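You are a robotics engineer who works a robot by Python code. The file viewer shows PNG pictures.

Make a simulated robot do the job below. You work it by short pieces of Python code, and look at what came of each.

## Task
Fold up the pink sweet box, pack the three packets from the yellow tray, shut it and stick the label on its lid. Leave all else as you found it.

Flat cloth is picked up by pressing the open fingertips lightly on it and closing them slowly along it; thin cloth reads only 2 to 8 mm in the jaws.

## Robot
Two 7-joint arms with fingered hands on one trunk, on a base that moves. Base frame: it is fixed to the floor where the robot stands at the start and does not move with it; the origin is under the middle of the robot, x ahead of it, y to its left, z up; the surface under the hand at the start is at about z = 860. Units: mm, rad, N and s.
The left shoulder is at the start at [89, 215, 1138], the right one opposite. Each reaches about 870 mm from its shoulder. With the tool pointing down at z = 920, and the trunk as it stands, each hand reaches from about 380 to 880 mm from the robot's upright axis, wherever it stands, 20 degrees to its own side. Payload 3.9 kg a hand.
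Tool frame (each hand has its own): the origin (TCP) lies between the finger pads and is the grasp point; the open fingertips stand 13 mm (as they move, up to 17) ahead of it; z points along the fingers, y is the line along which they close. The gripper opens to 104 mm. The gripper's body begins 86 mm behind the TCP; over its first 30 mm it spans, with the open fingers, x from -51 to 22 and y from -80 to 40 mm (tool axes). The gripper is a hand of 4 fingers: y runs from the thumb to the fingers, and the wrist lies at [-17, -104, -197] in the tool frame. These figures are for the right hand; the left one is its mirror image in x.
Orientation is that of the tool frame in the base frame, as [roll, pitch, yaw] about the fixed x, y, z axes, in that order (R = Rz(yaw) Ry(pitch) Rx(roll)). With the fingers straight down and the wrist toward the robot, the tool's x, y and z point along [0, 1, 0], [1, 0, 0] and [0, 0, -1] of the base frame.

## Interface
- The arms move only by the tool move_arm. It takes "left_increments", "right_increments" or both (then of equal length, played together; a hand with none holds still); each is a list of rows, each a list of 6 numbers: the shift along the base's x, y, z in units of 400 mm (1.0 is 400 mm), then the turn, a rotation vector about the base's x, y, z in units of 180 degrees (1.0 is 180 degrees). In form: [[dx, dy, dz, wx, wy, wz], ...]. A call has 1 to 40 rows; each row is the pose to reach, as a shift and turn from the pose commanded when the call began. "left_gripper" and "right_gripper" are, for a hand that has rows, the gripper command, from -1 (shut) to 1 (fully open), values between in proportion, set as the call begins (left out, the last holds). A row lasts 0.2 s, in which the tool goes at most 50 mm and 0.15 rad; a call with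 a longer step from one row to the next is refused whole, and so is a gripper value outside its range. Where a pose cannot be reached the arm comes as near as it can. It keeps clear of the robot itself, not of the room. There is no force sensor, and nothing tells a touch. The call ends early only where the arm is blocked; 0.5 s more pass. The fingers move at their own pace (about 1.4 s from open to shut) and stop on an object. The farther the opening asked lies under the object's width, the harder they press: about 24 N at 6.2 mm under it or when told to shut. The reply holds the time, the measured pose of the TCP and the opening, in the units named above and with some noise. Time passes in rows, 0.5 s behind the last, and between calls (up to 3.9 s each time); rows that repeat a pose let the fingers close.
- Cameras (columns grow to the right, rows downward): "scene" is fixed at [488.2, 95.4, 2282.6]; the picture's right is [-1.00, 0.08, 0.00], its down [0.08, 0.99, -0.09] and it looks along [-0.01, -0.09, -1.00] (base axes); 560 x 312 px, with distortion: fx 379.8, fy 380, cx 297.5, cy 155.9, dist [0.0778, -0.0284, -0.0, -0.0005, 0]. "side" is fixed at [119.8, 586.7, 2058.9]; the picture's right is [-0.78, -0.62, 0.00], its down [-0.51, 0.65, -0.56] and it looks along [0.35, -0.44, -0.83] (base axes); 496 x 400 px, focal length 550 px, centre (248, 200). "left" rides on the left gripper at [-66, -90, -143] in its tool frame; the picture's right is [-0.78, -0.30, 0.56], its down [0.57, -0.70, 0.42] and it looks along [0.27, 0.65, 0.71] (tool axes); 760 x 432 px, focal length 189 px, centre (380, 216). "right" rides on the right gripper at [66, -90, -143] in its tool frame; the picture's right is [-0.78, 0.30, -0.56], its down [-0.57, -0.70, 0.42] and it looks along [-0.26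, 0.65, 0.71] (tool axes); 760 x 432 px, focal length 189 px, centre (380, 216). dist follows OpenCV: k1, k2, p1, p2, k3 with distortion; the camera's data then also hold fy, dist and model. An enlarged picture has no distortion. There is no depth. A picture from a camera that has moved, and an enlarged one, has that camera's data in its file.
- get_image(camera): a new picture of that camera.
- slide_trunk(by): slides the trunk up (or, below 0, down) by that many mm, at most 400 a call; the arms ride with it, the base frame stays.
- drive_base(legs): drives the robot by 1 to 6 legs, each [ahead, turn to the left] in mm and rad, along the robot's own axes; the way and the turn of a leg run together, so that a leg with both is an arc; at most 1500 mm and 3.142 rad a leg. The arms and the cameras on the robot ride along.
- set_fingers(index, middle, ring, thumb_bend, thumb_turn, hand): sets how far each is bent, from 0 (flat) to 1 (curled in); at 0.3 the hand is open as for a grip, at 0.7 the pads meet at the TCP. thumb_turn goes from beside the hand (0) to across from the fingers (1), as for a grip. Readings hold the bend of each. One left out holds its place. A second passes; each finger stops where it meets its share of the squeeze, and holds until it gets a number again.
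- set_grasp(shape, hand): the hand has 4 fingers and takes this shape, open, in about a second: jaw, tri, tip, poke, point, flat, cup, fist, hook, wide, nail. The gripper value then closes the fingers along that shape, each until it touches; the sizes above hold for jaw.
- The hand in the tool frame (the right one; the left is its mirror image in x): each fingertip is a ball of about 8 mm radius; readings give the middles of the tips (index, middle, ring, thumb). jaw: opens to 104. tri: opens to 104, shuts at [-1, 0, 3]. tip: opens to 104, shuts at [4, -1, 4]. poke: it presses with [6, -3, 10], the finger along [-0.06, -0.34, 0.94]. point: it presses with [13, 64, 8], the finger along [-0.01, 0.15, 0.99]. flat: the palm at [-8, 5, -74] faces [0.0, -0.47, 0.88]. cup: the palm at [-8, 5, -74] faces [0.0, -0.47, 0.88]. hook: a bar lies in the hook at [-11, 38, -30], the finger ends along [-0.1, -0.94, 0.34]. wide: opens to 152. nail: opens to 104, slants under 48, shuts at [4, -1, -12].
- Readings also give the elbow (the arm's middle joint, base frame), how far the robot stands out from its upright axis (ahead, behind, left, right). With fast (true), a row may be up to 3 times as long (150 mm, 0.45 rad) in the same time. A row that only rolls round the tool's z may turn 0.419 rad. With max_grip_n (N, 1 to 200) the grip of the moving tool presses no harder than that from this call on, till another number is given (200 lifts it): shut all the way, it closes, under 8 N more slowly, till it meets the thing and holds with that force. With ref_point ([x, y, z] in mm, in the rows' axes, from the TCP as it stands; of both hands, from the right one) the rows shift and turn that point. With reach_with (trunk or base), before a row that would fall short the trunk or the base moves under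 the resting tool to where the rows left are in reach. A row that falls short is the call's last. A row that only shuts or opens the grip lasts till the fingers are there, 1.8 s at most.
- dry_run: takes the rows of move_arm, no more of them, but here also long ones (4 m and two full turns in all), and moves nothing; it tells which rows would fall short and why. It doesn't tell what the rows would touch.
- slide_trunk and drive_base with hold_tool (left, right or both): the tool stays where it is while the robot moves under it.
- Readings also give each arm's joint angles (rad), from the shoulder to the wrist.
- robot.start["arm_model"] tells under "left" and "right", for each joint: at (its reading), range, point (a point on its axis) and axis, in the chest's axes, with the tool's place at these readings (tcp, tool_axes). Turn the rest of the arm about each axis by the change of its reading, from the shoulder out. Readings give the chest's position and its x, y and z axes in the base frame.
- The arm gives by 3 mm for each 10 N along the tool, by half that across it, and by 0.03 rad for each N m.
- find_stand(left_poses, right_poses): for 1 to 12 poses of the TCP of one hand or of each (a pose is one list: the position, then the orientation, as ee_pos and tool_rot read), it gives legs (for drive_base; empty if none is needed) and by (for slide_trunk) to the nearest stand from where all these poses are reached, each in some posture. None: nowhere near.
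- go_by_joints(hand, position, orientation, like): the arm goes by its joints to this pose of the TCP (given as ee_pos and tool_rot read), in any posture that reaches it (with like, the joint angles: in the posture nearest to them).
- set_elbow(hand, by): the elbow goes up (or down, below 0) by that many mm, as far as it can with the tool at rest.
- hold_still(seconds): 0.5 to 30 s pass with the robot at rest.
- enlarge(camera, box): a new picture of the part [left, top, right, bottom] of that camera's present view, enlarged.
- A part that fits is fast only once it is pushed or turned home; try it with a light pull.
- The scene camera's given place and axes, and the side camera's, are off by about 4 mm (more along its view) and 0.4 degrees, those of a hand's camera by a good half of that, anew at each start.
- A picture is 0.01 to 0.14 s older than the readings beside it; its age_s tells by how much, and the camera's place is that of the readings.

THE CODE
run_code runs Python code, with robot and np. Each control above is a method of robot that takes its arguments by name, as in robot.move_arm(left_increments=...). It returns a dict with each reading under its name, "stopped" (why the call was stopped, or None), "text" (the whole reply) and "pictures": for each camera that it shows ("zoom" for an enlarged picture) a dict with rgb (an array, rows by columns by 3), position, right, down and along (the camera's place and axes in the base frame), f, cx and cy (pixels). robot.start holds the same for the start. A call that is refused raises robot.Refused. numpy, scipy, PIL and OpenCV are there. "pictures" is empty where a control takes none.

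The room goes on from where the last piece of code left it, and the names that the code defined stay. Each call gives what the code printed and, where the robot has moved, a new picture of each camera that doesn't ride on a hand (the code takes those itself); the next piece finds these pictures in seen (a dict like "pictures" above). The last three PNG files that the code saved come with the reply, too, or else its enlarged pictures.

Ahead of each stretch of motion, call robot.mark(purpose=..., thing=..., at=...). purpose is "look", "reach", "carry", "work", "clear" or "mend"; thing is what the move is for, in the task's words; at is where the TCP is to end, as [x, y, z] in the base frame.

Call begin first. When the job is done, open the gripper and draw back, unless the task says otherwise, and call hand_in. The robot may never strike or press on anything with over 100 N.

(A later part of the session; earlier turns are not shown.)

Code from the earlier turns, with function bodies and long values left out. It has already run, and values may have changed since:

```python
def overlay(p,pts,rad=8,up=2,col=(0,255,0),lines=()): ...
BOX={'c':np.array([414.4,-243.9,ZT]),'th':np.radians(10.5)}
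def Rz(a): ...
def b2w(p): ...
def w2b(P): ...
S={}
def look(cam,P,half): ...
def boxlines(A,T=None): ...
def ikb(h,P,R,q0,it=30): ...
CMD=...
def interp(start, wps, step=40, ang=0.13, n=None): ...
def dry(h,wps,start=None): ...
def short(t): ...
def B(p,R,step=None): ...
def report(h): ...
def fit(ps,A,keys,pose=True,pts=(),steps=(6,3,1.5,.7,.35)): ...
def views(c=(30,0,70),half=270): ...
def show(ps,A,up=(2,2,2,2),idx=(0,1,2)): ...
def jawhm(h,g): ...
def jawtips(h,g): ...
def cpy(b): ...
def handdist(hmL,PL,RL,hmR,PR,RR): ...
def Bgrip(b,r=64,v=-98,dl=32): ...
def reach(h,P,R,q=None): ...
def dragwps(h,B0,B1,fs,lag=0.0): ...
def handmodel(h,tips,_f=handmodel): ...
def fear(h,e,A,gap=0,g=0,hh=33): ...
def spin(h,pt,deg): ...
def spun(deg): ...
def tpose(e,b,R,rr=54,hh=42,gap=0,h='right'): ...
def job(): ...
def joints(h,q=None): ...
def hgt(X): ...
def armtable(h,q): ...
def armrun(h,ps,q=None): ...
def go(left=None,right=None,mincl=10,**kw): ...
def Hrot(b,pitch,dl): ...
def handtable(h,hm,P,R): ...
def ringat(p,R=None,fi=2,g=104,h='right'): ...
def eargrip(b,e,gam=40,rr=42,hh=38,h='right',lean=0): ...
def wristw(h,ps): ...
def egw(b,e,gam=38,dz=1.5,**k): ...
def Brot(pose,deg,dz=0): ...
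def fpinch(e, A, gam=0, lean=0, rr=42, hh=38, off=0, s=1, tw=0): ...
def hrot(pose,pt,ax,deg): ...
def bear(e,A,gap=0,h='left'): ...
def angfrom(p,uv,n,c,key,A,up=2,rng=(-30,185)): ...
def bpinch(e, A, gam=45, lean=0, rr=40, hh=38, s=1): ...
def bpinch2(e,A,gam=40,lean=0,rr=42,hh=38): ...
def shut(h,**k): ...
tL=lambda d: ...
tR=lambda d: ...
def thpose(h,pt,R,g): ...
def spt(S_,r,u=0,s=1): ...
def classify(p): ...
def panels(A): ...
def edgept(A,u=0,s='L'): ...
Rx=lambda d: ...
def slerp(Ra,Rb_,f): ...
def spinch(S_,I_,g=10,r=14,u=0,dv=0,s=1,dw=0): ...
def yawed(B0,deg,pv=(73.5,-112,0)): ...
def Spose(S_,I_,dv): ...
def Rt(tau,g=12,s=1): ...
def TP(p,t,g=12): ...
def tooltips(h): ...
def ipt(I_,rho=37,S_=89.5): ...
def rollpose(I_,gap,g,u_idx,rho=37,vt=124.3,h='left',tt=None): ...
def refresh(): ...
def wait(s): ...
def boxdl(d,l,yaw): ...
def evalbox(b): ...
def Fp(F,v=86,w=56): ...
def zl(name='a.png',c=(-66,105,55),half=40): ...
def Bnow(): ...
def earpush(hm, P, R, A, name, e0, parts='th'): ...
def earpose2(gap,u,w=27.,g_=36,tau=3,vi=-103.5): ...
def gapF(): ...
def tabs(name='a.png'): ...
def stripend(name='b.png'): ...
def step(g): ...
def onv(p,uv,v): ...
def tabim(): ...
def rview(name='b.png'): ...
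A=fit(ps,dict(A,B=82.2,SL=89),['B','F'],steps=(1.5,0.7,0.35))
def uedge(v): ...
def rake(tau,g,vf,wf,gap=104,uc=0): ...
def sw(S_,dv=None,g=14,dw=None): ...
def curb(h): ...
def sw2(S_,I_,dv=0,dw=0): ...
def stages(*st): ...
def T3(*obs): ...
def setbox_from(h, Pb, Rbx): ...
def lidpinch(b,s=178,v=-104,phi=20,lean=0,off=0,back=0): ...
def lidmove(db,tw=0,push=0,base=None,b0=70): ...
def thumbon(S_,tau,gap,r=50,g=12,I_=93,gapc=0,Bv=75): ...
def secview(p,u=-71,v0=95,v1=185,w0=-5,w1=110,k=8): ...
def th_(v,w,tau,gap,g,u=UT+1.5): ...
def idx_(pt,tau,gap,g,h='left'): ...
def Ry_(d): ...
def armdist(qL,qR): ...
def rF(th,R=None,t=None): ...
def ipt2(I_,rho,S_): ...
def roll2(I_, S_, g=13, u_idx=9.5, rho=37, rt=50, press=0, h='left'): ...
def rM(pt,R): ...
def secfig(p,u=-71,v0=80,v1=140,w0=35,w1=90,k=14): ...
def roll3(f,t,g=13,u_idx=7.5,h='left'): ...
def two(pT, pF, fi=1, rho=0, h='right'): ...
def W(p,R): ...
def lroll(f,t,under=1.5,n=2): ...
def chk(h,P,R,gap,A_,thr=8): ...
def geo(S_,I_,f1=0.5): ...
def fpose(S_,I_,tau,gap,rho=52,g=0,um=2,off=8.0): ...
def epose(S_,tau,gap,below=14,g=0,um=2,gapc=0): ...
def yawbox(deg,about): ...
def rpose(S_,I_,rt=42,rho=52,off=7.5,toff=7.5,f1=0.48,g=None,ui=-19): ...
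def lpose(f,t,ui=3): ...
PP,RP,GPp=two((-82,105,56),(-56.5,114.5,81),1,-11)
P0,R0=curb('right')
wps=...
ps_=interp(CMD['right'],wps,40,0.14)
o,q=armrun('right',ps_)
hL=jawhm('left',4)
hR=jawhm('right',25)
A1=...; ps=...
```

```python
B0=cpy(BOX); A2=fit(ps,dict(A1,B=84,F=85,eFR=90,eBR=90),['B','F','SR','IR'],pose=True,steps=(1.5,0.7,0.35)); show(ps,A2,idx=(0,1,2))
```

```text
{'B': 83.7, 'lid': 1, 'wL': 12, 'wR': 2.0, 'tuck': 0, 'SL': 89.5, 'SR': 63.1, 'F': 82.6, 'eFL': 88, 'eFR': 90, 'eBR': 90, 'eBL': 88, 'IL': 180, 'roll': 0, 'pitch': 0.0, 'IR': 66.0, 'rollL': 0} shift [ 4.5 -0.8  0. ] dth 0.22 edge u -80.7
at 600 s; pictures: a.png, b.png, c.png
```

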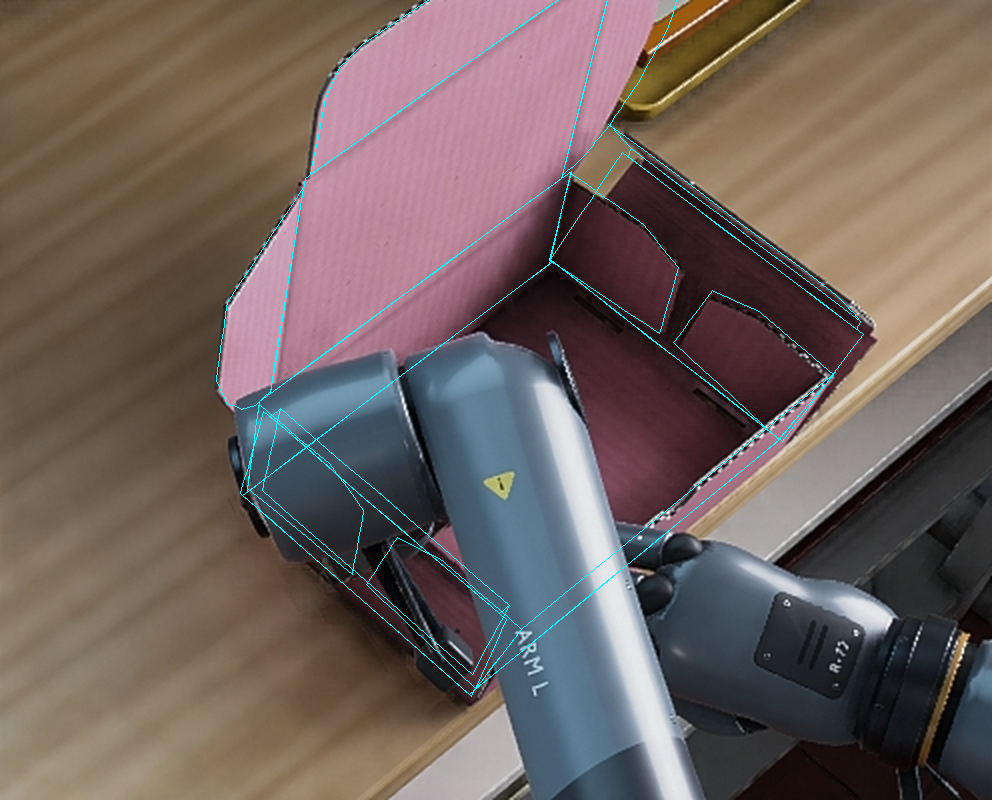

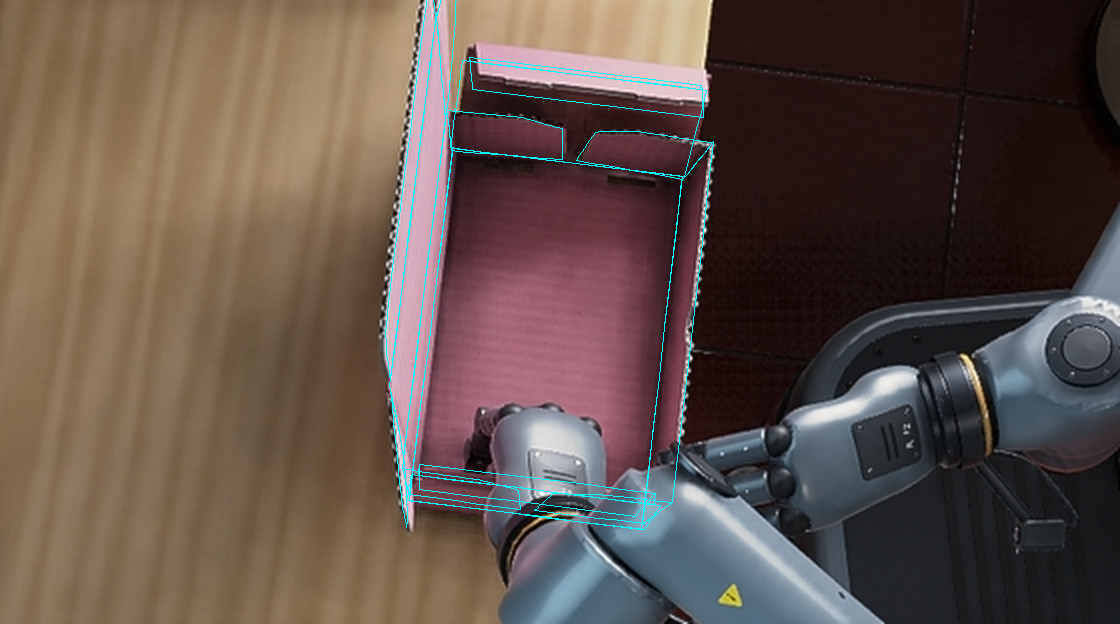

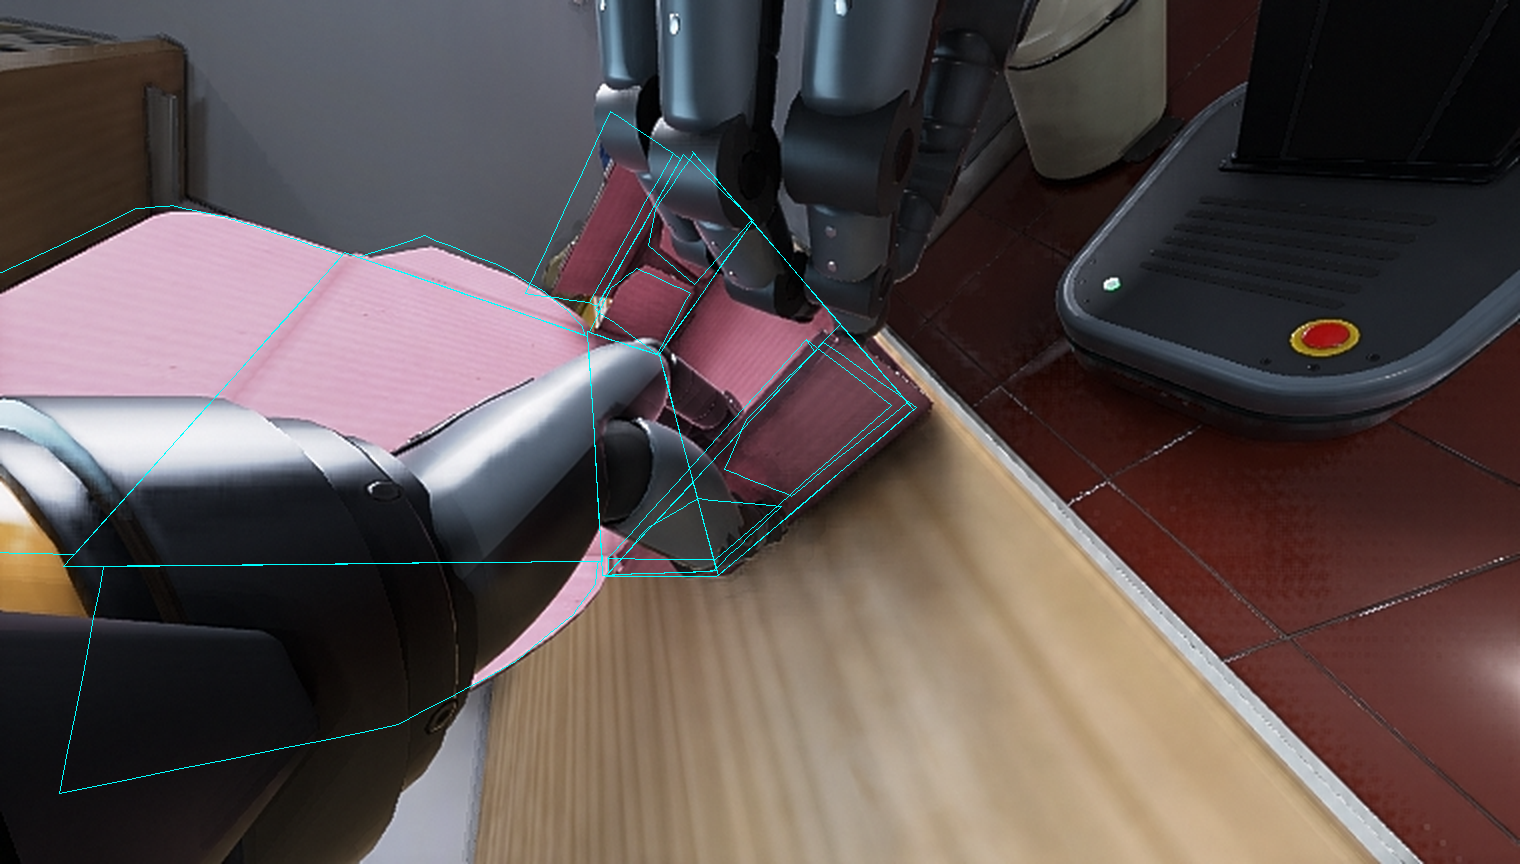

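```python
BOX.update(cpy(B0))
pS=look('side',b2w((0,-110,40)),100); pD=look('scene',b2w((0,-110,40)),100)
Ax=dict(A1,B=85,F=85,eFR=90,eBR=90,SR=58,IR=66)
overlay(pS,[],up=2,lines=boxlines(Ax)).save('a.png'); overlay(pD,[],up=3,lines=boxlines(Ax)).save('b.png')
pL=look('left',b2w((70,115,60)),40); overlay(pL,[],up=2,lines=boxlines(Ax)).save('c.png')
```

```text
at 600 s; pictures: a.png, b.png, c.png
```

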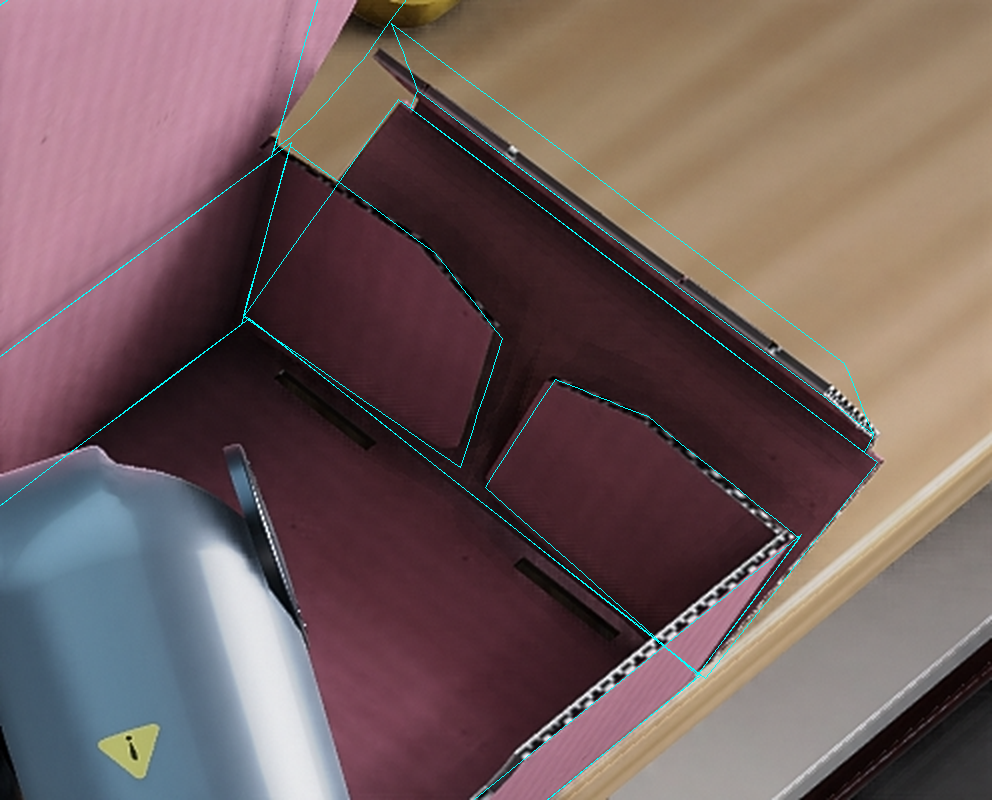

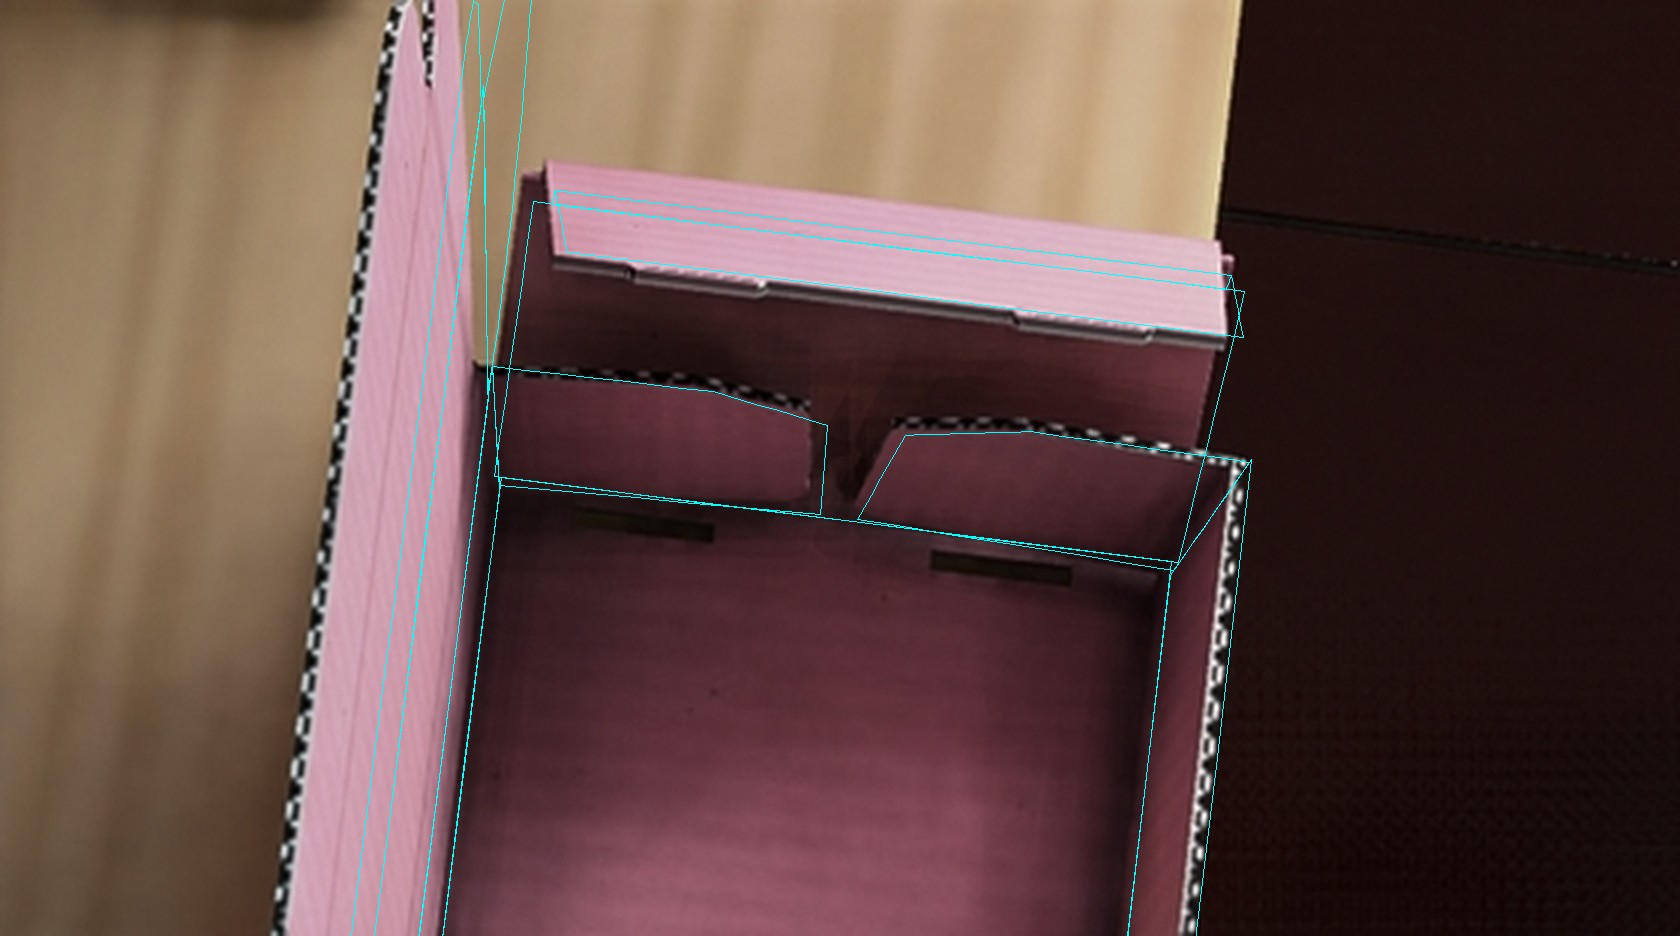

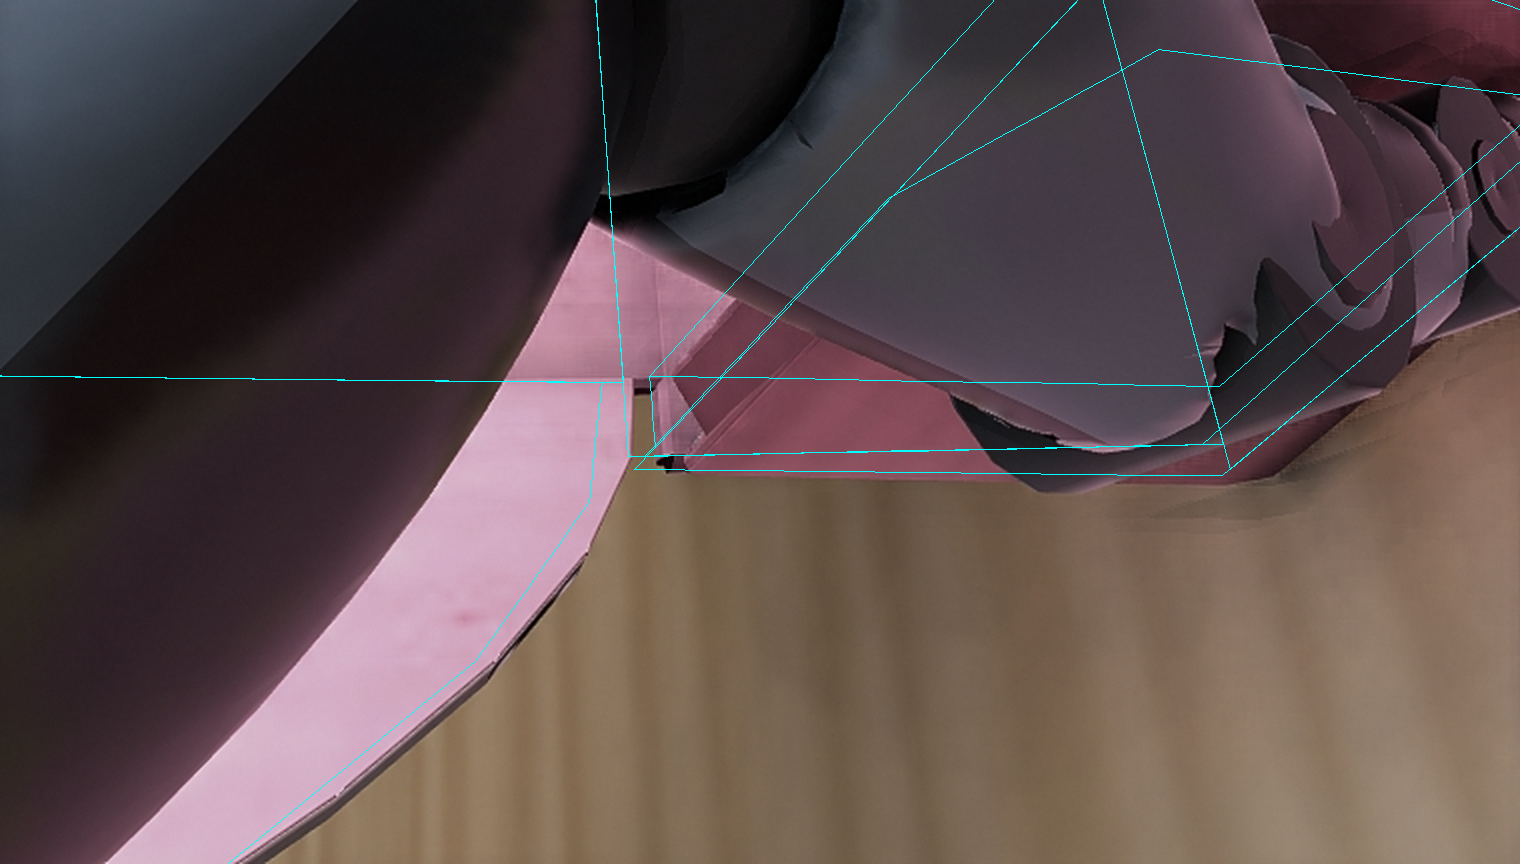

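```python
BOX['c']=b2w((1.0,-0.8,0)); yawbox(0.3,(10,110,0)); A.update(SR=56,IR=72,eFR=88,eBR=88,B=84,F=85)
robot.mark(purpose='work',thing='front wall and left strip of the box',at=b2w(PP).tolist())
r=go(right=[B(PP+[-9,-0.5,6],RP,8),B(PP+[1,-0.5,4],RP,5),B(PP+[1,-0.7,-12],RP,6)],hold=1); report('left')
p=look('right',b2w((-71,119,65)),30); secfig(p,v0=86,v1=146).save('c.png')
ps=views((0,0,60),190); A1=fit(ps,dict(A,F=89),['B','F'],pose=False,steps=(1,0.5)); show(ps,A1,idx=(0,2))
```

```text
right arm over table 535 margin 0.44
t 602.7 rows 9
right tcp [-76.  115.6  63.3] err [-3.3  1.9  5.9] [ 0.4 -0.4 -0. ] gap 22.4 tips [[-66.7, 131.3, 68.3], [-57.0, 117.5, 77.3], [-53.8, 99.1, 84.8], [-84.5, 105.9, 49.7]] q [ 0.04  0.09 -1.04  1.59 -1.3  -0.89  1.13]
left tcp [  7.7 118.7  28.7] err [-0.4  1.9 -0.3] [-0.2 -0.   0.1] gap 10.5 tips [[0.8, 105.8, 23.1], [18.6, 104.7, 29.2], [37.7, 105.4, 35.1], [8.0, 126.5, 26.7]] q [ 0.64  0.72 -0.74  1.65  1.4  -1.16 -1.17]
{'B': 82.5, 'lid': 1, 'wL': 12, 'wR': 2.0, 'tuck': 0, 'SL': 89.5, 'SR': 56, 'F': 92.0, 'eFL': 88, 'eFR': 88, 'eBR': 88, 'eBL': 88, 'IL': 180, 'roll': 0, 'pitch': 0.0, 'IR': 72, 'rollL': 0} shift [0. 0. 0.] dth 0.0 edge u -77.7
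at 603 s; pictures: scene, side, c.png, a.png, b.png
```

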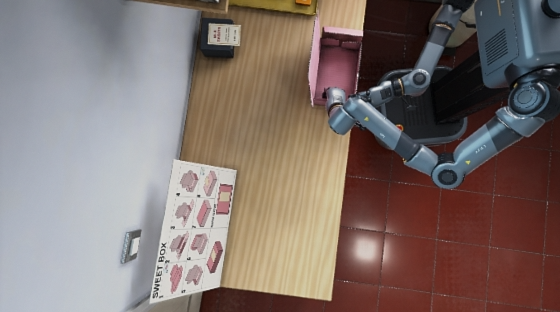

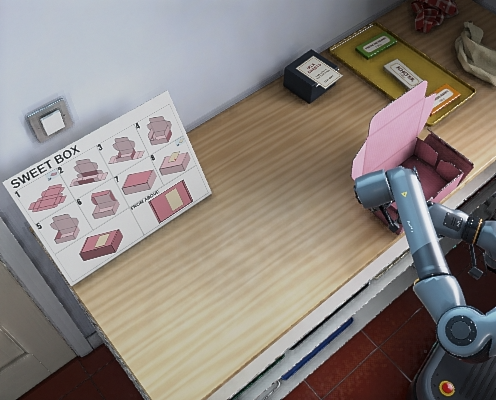

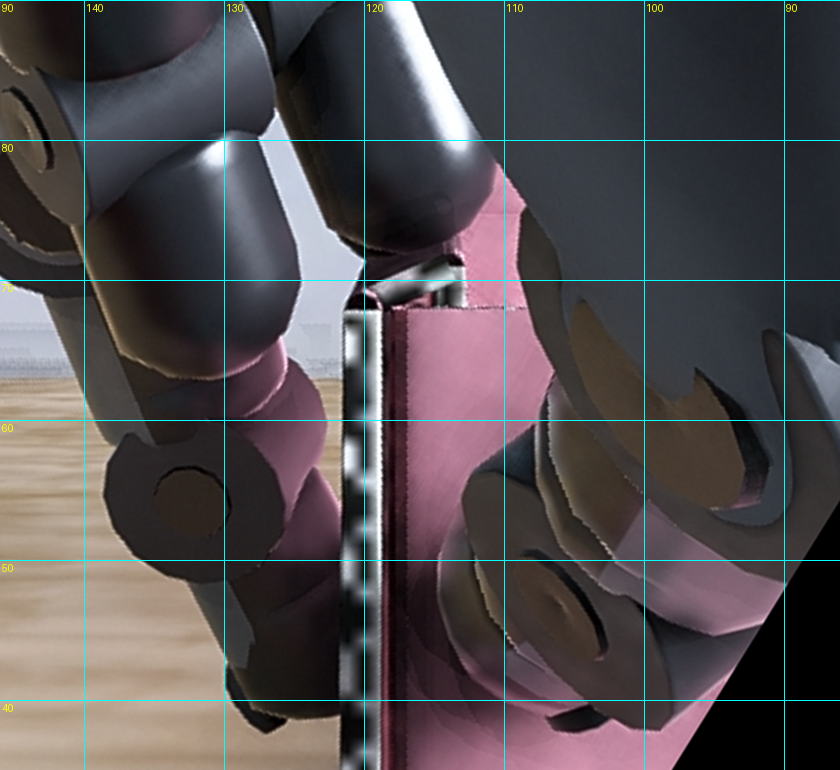

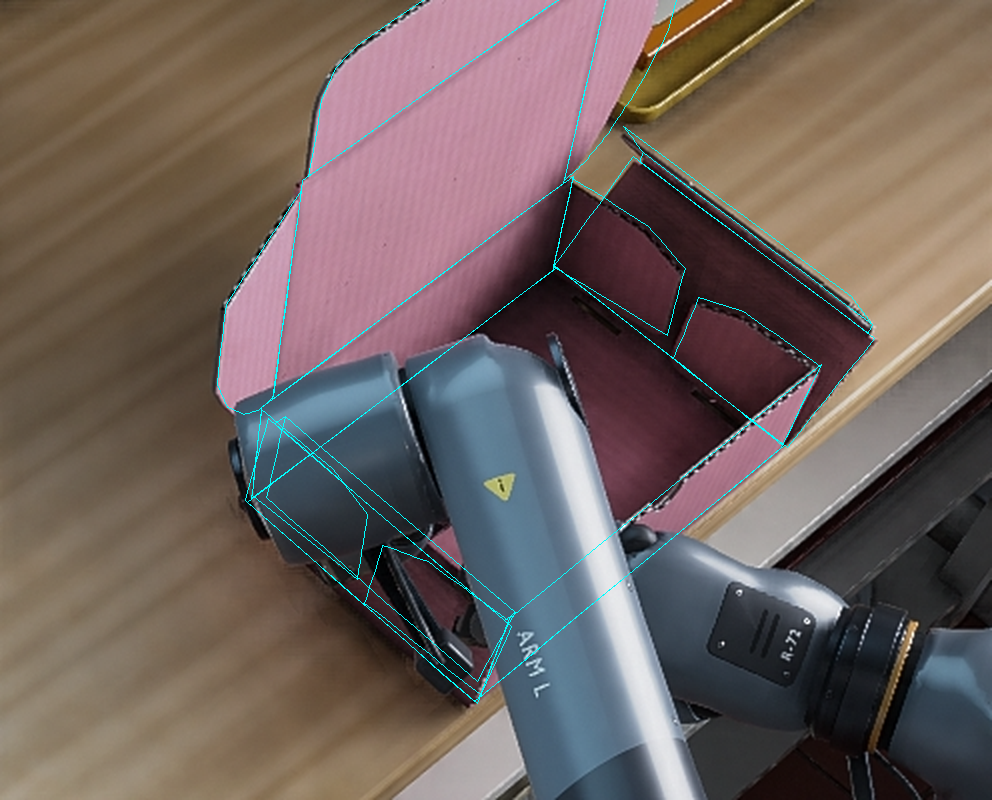

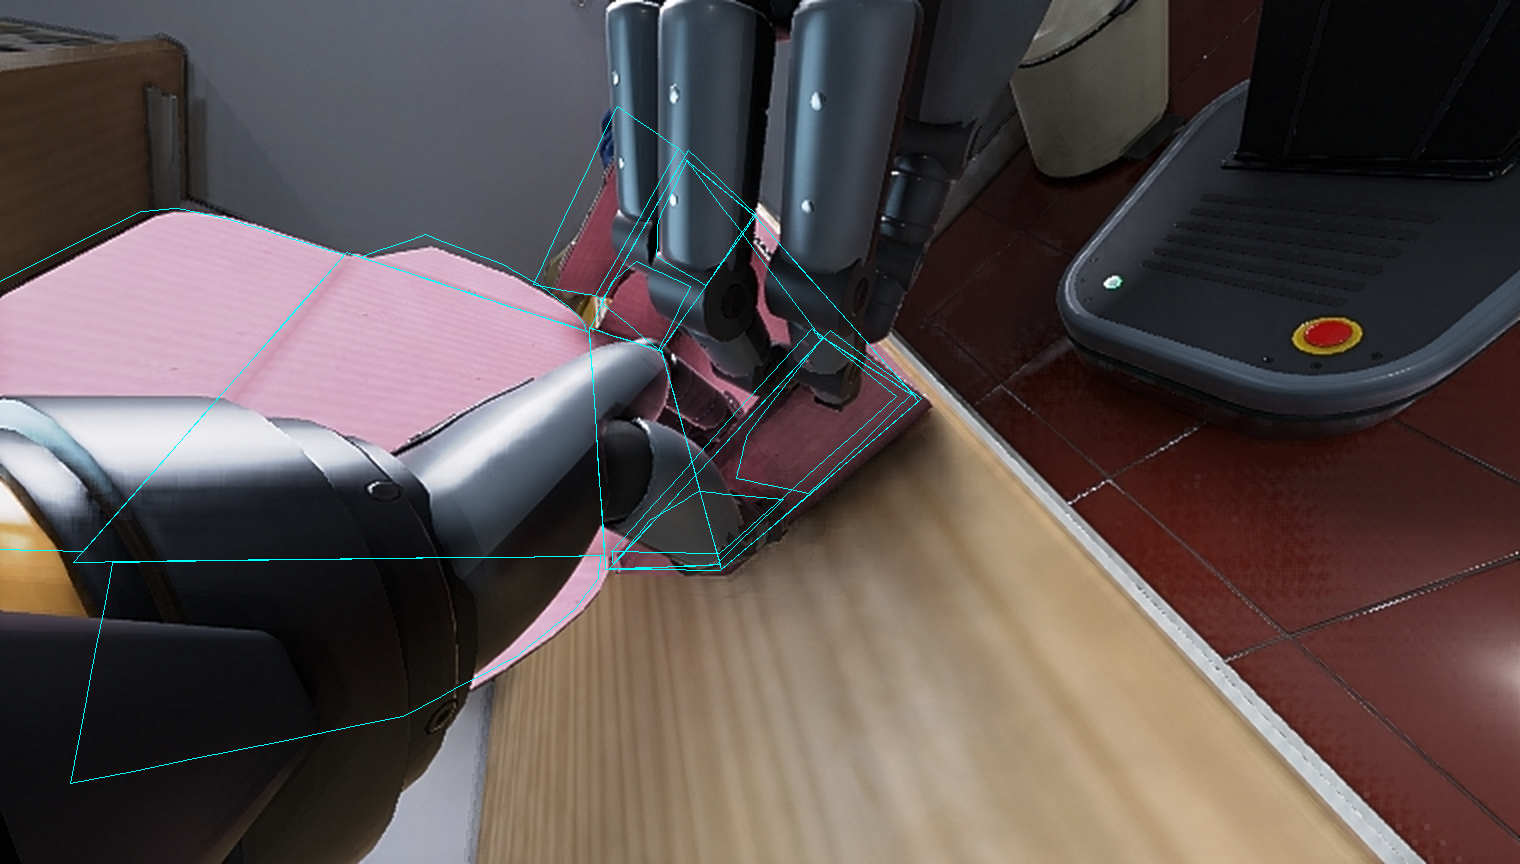

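```python
A.update(B=83.5,lid=-1,F=90)
Q0,RQ=curb('left'); hR=jawhm('right',20); qR=np.array(S['right_joint angles'])
for s_,phi,lean in ((120,35,-8),(140,35,-8),(168,35,-8),(125,45,-15),(140,50,-15)):
    P,R=lidpinch(83,s_,110,phi,lean); Pb,_=lidpinch(83,s_,110,phi,lean,back=75)
    wps=[B(Q0+[0,0,72],RQ),B(Q0+[10,50,110],slerp(RQ,R,0.35)),B(Pb+[-15,0,0],slerp(RQ,R,0.9)),B(Pb,R),B(P,R)]
    ps_=interp(CMD['left'],wps,40,0.14); o,q=armrun('left',ps_)
    print(s_,phi,lean,min(x[1] for x in o),max(x[2] for x in o),q.round(2),armdist(q,qR),min(handdist(jawhm('left',34),w2b(p),Rz(-BOX['th'])@r_,hR,*curb('right'))[0] for p,r_ in ps_[1:]))
    print('   ',[ (w2b(p).round().tolist(),c) for p,r_ in ps_[2:] for c in [chk('left',w2b(p)-[0,2.5,0],Rz(-BOX['th'])@r_,34,A,4)] if c])
```

```text
120 35 -8 0.75 0 [ 0.52  0.69 -0.55  1.63  1.29 -0.72  0.7 ] 190 35
    [([18.0, 167.0, 139.0], {'ring1-wL': 3.3}), ([26.0, 167.0, 142.0], {'ring1-wL': -5.9, 'ring2-wL': -4.7, 'ring3-wL': -1.9}), ([33.0, 168.0, 145.0], {'middle1-wL': 0.4, 'middle2-wL': 1.9, 'ring1-wL': 1.8, 'ring2-wL': -4.2, 'ring3-wL': -2.5}), ([41.0, 169.0, 148.0], {'middle1-wL': -4.7, 'middle2-wL': -5.8, 'middle3-wL': -2.1, 'ring3-wL': 2.3}), ([48.0, 169.0, 151.0], {'index1-wL': -1.0, 'index2-wL': -2.0, 'index3-wL': 2.9, 'middle2-wL': -6.7, 'middle3-wL': -7.5}), ([56.0, 170.0, 154.0], {'index1-wL': 1.4, 'index2-wL': -10.0, 'index3-wL': -7.9, 'middle2-wL': 2.8, 'middle3-wL': -5.3}), ([63.0, 170.0, 157.0], {'index2-wL': -0.5, 'index3-wL': -7.5, 'middle3-wL': 2.5}), ([71.0, 171.0, 160.0], {'index3-wL': 1.9}), ([88.0, 110.0, 120.0], {'palm-wL': 1.5})]
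140 35 -8 0.75 0 [ 0.54  0.71 -0.55  1.66  1.29 -0.73  0.74] 198 35
    [([18.0, 167.0, 139.0], {'ring1-wL': 3.3}), ([26.0, 167.0, 144.0], {'ring1-wL': -5.9, 'ring2-wL': -4.7, 'ring3-wL': -1.9}), ([34.0, 168.0, 150.0], {'middle1-wL': 1.0, 'middle2-wL': 2.5, 'ring1-wL': 1.8, 'ring2-wL': -4.2, 'ring3-wL': -2.5}), ([42.0, 169.0, 155.0], {'middle1-wL': -1.3, 'middle2-wL': -5.7, 'middle3-wL': -2.0, 'ring3-wL': 2.2}), ([49.0, 169.0, 161.0], {'index2-wL': -0.4, 'index3-wL': 3.0, 'middle2-wL': -6.8, 'middle3-wL': -7.5}), ([57.0, 170.0, 166.0], {'index2-wL': -9.7, 'index3-wL': -7.8, 'middle2-wL': 2.7, 'middle3-wL': -5.4}), ([65.0, 170.0, 172.0], {'index2-wL': 0.7, 'index3-wL': -7.6, 'middle3-wL': 2.3}), ([73.0, 171.0, 177.0], {'index3-wL': 1.8})]
168 35 -8 0.75 0 [ 0.58  0.74 -0.55  1.69  1.29 -0.76  0.8 ] 209 35
    [([18.0, 167.0, 139.0], {'ring1-wL': 3.3}), ([26.0, 167.0, 148.0], {'ring1-wL': -5.9, 'ring2-wL': -4.7, 'ring3-wL': -1.9}), ([35.0, 168.0, 157.0], {'middle2-wL': 3.4, 'ring1-wL': 2.7, 'ring2-wL': -4.3, 'ring3-wL': -2.5}), ([43.0, 169.0, 166.0], {'middle2-wL': -5.4, 'middle3-wL': -2.0, 'ring3-wL': 2.2}), ([51.0, 169.0, 175.0], {'index2-wL': 2.4, 'middle2-wL': -6.8, 'middle3-wL': -7.5}), ([59.0, 170.0, 184.0], {'index3-wL': -1.0, 'middle3-wL': -5.6}), ([68.0, 170.0, 193.0], {'index3-wL': -0.1, 'middle3-wL': 2.2})]
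125 45 -15 0.75 0 [ 0.47  0.67 -0.58  1.75  0.88 -0.72  0.91] 162 35
    [([26.0, 166.0, 144.0], {'ring1-wL': -3.3, 'ring2-wL': -2.2, 'ring3-wL': -0.3}), ([34.0, 166.0, 149.0], {'ring1-wL': -1.1, 'ring2-wL': -5.4, 'ring3-wL': -3.5}), ([41.0, 165.0, 154.0], {'middle1-wL': -0.2, 'middle2-wL': -3.4, 'middle3-wL': -0.1, 'ring2-wL': 2.5, 'ring3-wL': 1.5}), ([49.0, 165.0, 158.0], {'index2-wL': 2.9, 'middle2-wL': -9.5, 'middle3-wL': -8.2}), ([57.0, 164.0, 163.0], {'index2-wL': -7.2, 'index3-wL': -5.0, 'middle2-wL': -0.9, 'middle3-wL': -5.8}), ([65.0, 164.0, 168.0], {'index2-wL': -3.7, 'index3-wL': -8.4, 'middle3-wL': 1.6}), ([72.0, 164.0, 173.0], {'index3-wL': 0.7}), ([89.0, 110.0, 125.0], {'palm-wL': -7.5})]
140 50 -15 0.71 0 [ 0.52  0.69 -0.6   1.78  0.82 -0.79  0.94] 167 35
    [([26.0, 166.0, 146.0], {'ring1-wL': -2.7, 'ring2-wL': -1.6, 'ring3-wL': 0.3}), ([34.0, 165.0, 153.0], {'ring1-wL': -0.9, 'ring2-wL': -7.1, 'ring3-wL': -5.2}), ([42.0, 164.0, 161.0], {'middle2-wL': -1.6, 'middle3-wL': 0.8, 'ring2-wL': 0.3, 'ring3-wL': -0.1}), ([50.0, 163.0, 168.0], {'middle2-wL': -10.0, 'middle3-wL': -8.1}), ([58.0, 161.0, 175.0], {'index2-wL': -3.7, 'index3-wL': -2.6, 'middle2-wL': -1.7, 'middle3-wL': -6.5}), ([66.0, 160.0, 182.0], {'index2-wL': 3.4, 'index3-wL': -8.4, 'middle3-wL': 0.8}), ([74.0, 159.0, 190.0], {'index3-wL': -0.0}), ([91.0, 110.0, 140.0], {'palm-wL': 3.1})]
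at 603 s; pictures: none, as the robot has not moved
```

```python
P,R=lidpinch(82.5,122,114,35,-8,off=3); Pb,_=lidpinch(82.5,122,114,35,-8,off=4,back=100)
wps=[B(Q0+[0,0,2],RQ,1),B(Q0+[0,0,72],RQ,25),B(Q0+[0,70,115],slerp(RQ,R,0.35)),B(Pb+[-25,6,0],slerp(RQ,R,0.85)),B(Pb,R),B(P,R,30)]
ps_=interp(CMD['left'],wps,40,0.14); o,q=armrun('left',ps_); print(min(x[1] for x in o),max(x[2] for x in o))
bad=[ (w2b(p).round().tolist(),c) for p,r_ in ps_[4:] for c in [chk('left',w2b(p)-[0,2.5,0],Rz(-BOX['th'])@r_,40,A,2)] if c]; print(bad)
if not [b for b in bad if min(b[1].values())<0]:
    robot.mark(purpose='reach',thing='lid of the box',at=b2w(P).tolist())
    r=go(left=wps,lg=40,ang=0.14,max_grip_n=200); report('right')
    p=look('right',b2w((-71,119,65)),30); secfig(p,v0=86,v1=146).save('c.png')
    ps=views((0,60,60),170); show(ps,A,idx=(0,1))
```

```text
0.75 0
[]
left arm over table 142 margin 0.75
t 609.0 rows 26
left tcp [ 84.5 113.9 124. ] err [-2.  -0.1  1.7] [ 0.  -0.4  0.2] gap 41.9 tips [[113.8, 108.5, 127.5], [111.5, 119.6, 111.4], [108.5, 134.8, 96.3], [56.0, 108.4, 123.5]] q [ 0.54  0.75 -0.6   1.66  1.33 -0.67  0.73]
right tcp [-74.8 114.4  61.4] err [-2.1  0.7  4. ] [ 0.4 -0.4 -0.1] gap 21.0 tips [[-68.4, 128.0, 65.7], [-53.8, 117.7, 77.9], [-55.1, 95.0, 80.5], [-82.1, 108.3, 50.2]] q [ 0.04  0.09 -1.04  1.58 -1.3  -0.88  1.13]
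at 609 s; pictures: scene, side, c.png, a.png, b.png
```

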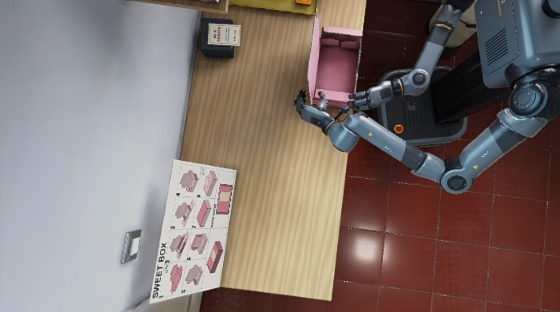

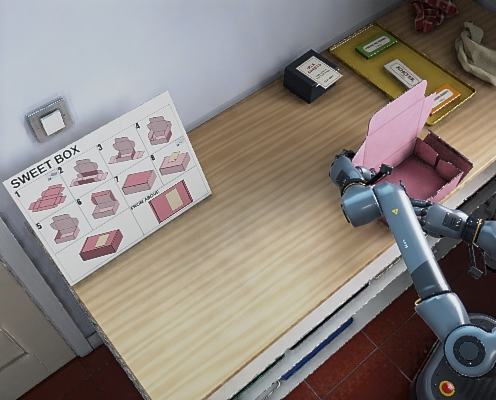

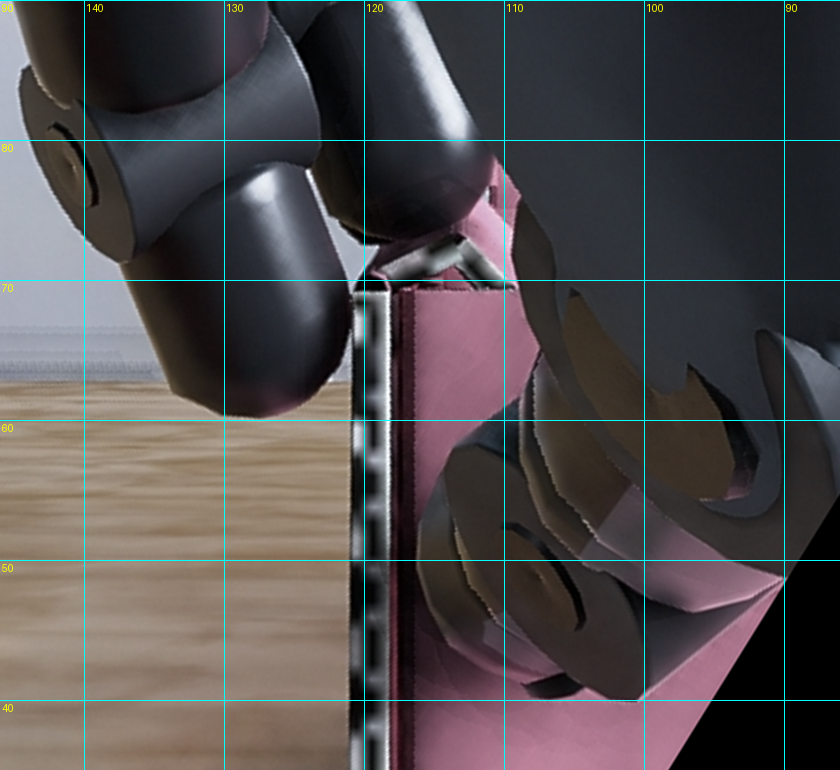

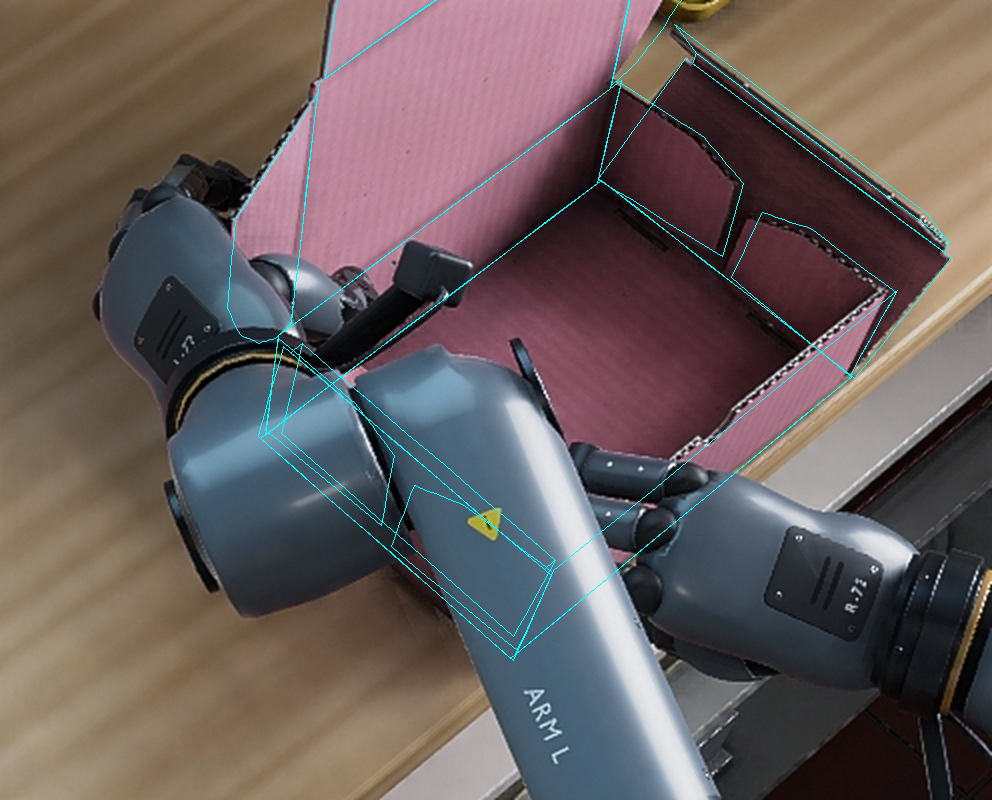

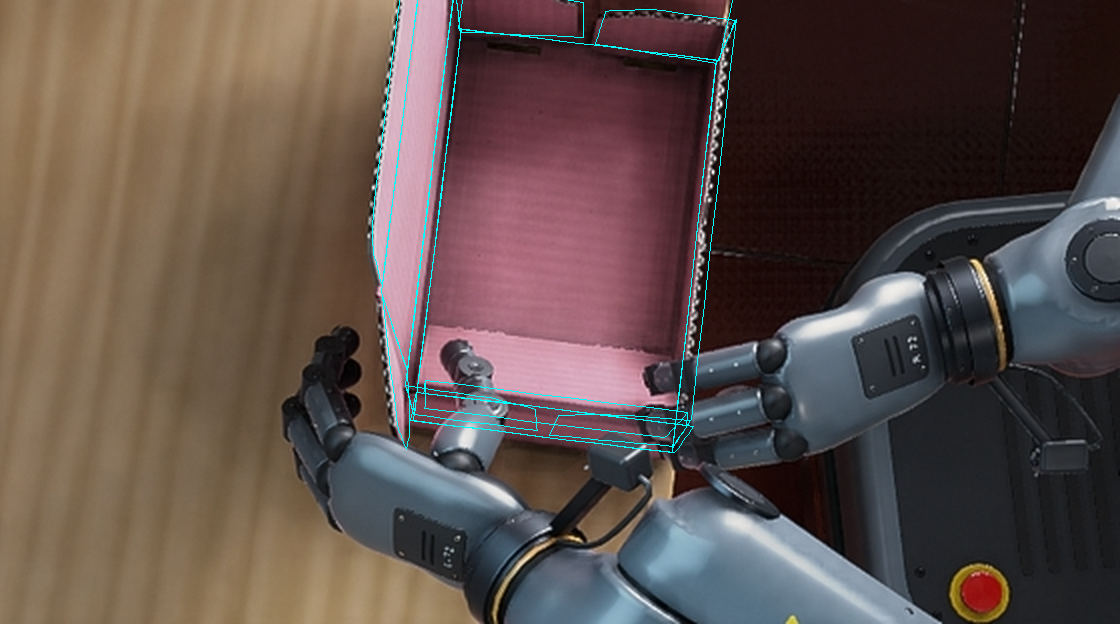

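```python
Q0,RQ=curb('left'); P1,R1=lidpinch(90.5,122,114,35,-8,off=1)
robot.mark(purpose='work',thing='lid and back wall of the box',at=b2w(P1).tolist())
r=go(left=[B(Q0+[-1,0,0],RQ,0.34),B(P1,R1,3)],lg=0,hold=1,max_grip_n=15); report('right')
p=look('right',b2w((-71,119,65)),30); secfig(p,v0=86,v1=146).save('c.png')
ps=views((0,60,60),170); A1=fit(ps,dict(A,B=89,IL=140),['B','lid','F'],pose=False,steps=(1,0.5)); show(ps,A1,idx=(0,1))
```

```text
left arm over table 158 margin 0.79
t 612.9 rows 9
left tcp [ 70.1 114.6 123.2] err [-1.4  0.6  0.2] [ 0.1 -0.3  0.6] gap 2.1 tips [[81.2, 107.9, 128.6], [78.4, 118.3, 112.7], [76.6, 133.4, 99.8], [64.0, 111.4, 121.9]] q [ 0.43  0.77 -0.57  1.74  1.3  -0.55  0.64]
right tcp [-74.8 114.4  61.3] err [-2.1  0.7  3.9] [ 0.4 -0.4 -0.1] gap 21.0 tips [[-68.4, 127.9, 65.6], [-53.8, 117.7, 77.8], [-55.1, 95.0, 80.4], [-82.1, 108.2, 50.1]] q [ 0.04  0.09 -1.04  1.58 -1.3  -0.88  1.13]
{'B': 91.0, 'lid': -1.0, 'wL': 12, 'wR': 2.0, 'tuck': 0, 'SL': 89.5, 'SR': 56, 'F': 94.0, 'eFL': 88, 'eFR': 88, 'eBR': 88, 'eBL': 88, 'IL': 140, 'roll': 0, 'pitch': 0.0, 'IR': 72, 'rollL': 0} shift [0. 0. 0.] dth 0.0 edge u -77.7
at 613 s; pictures: scene, side, c.png, a.png, b.png
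```

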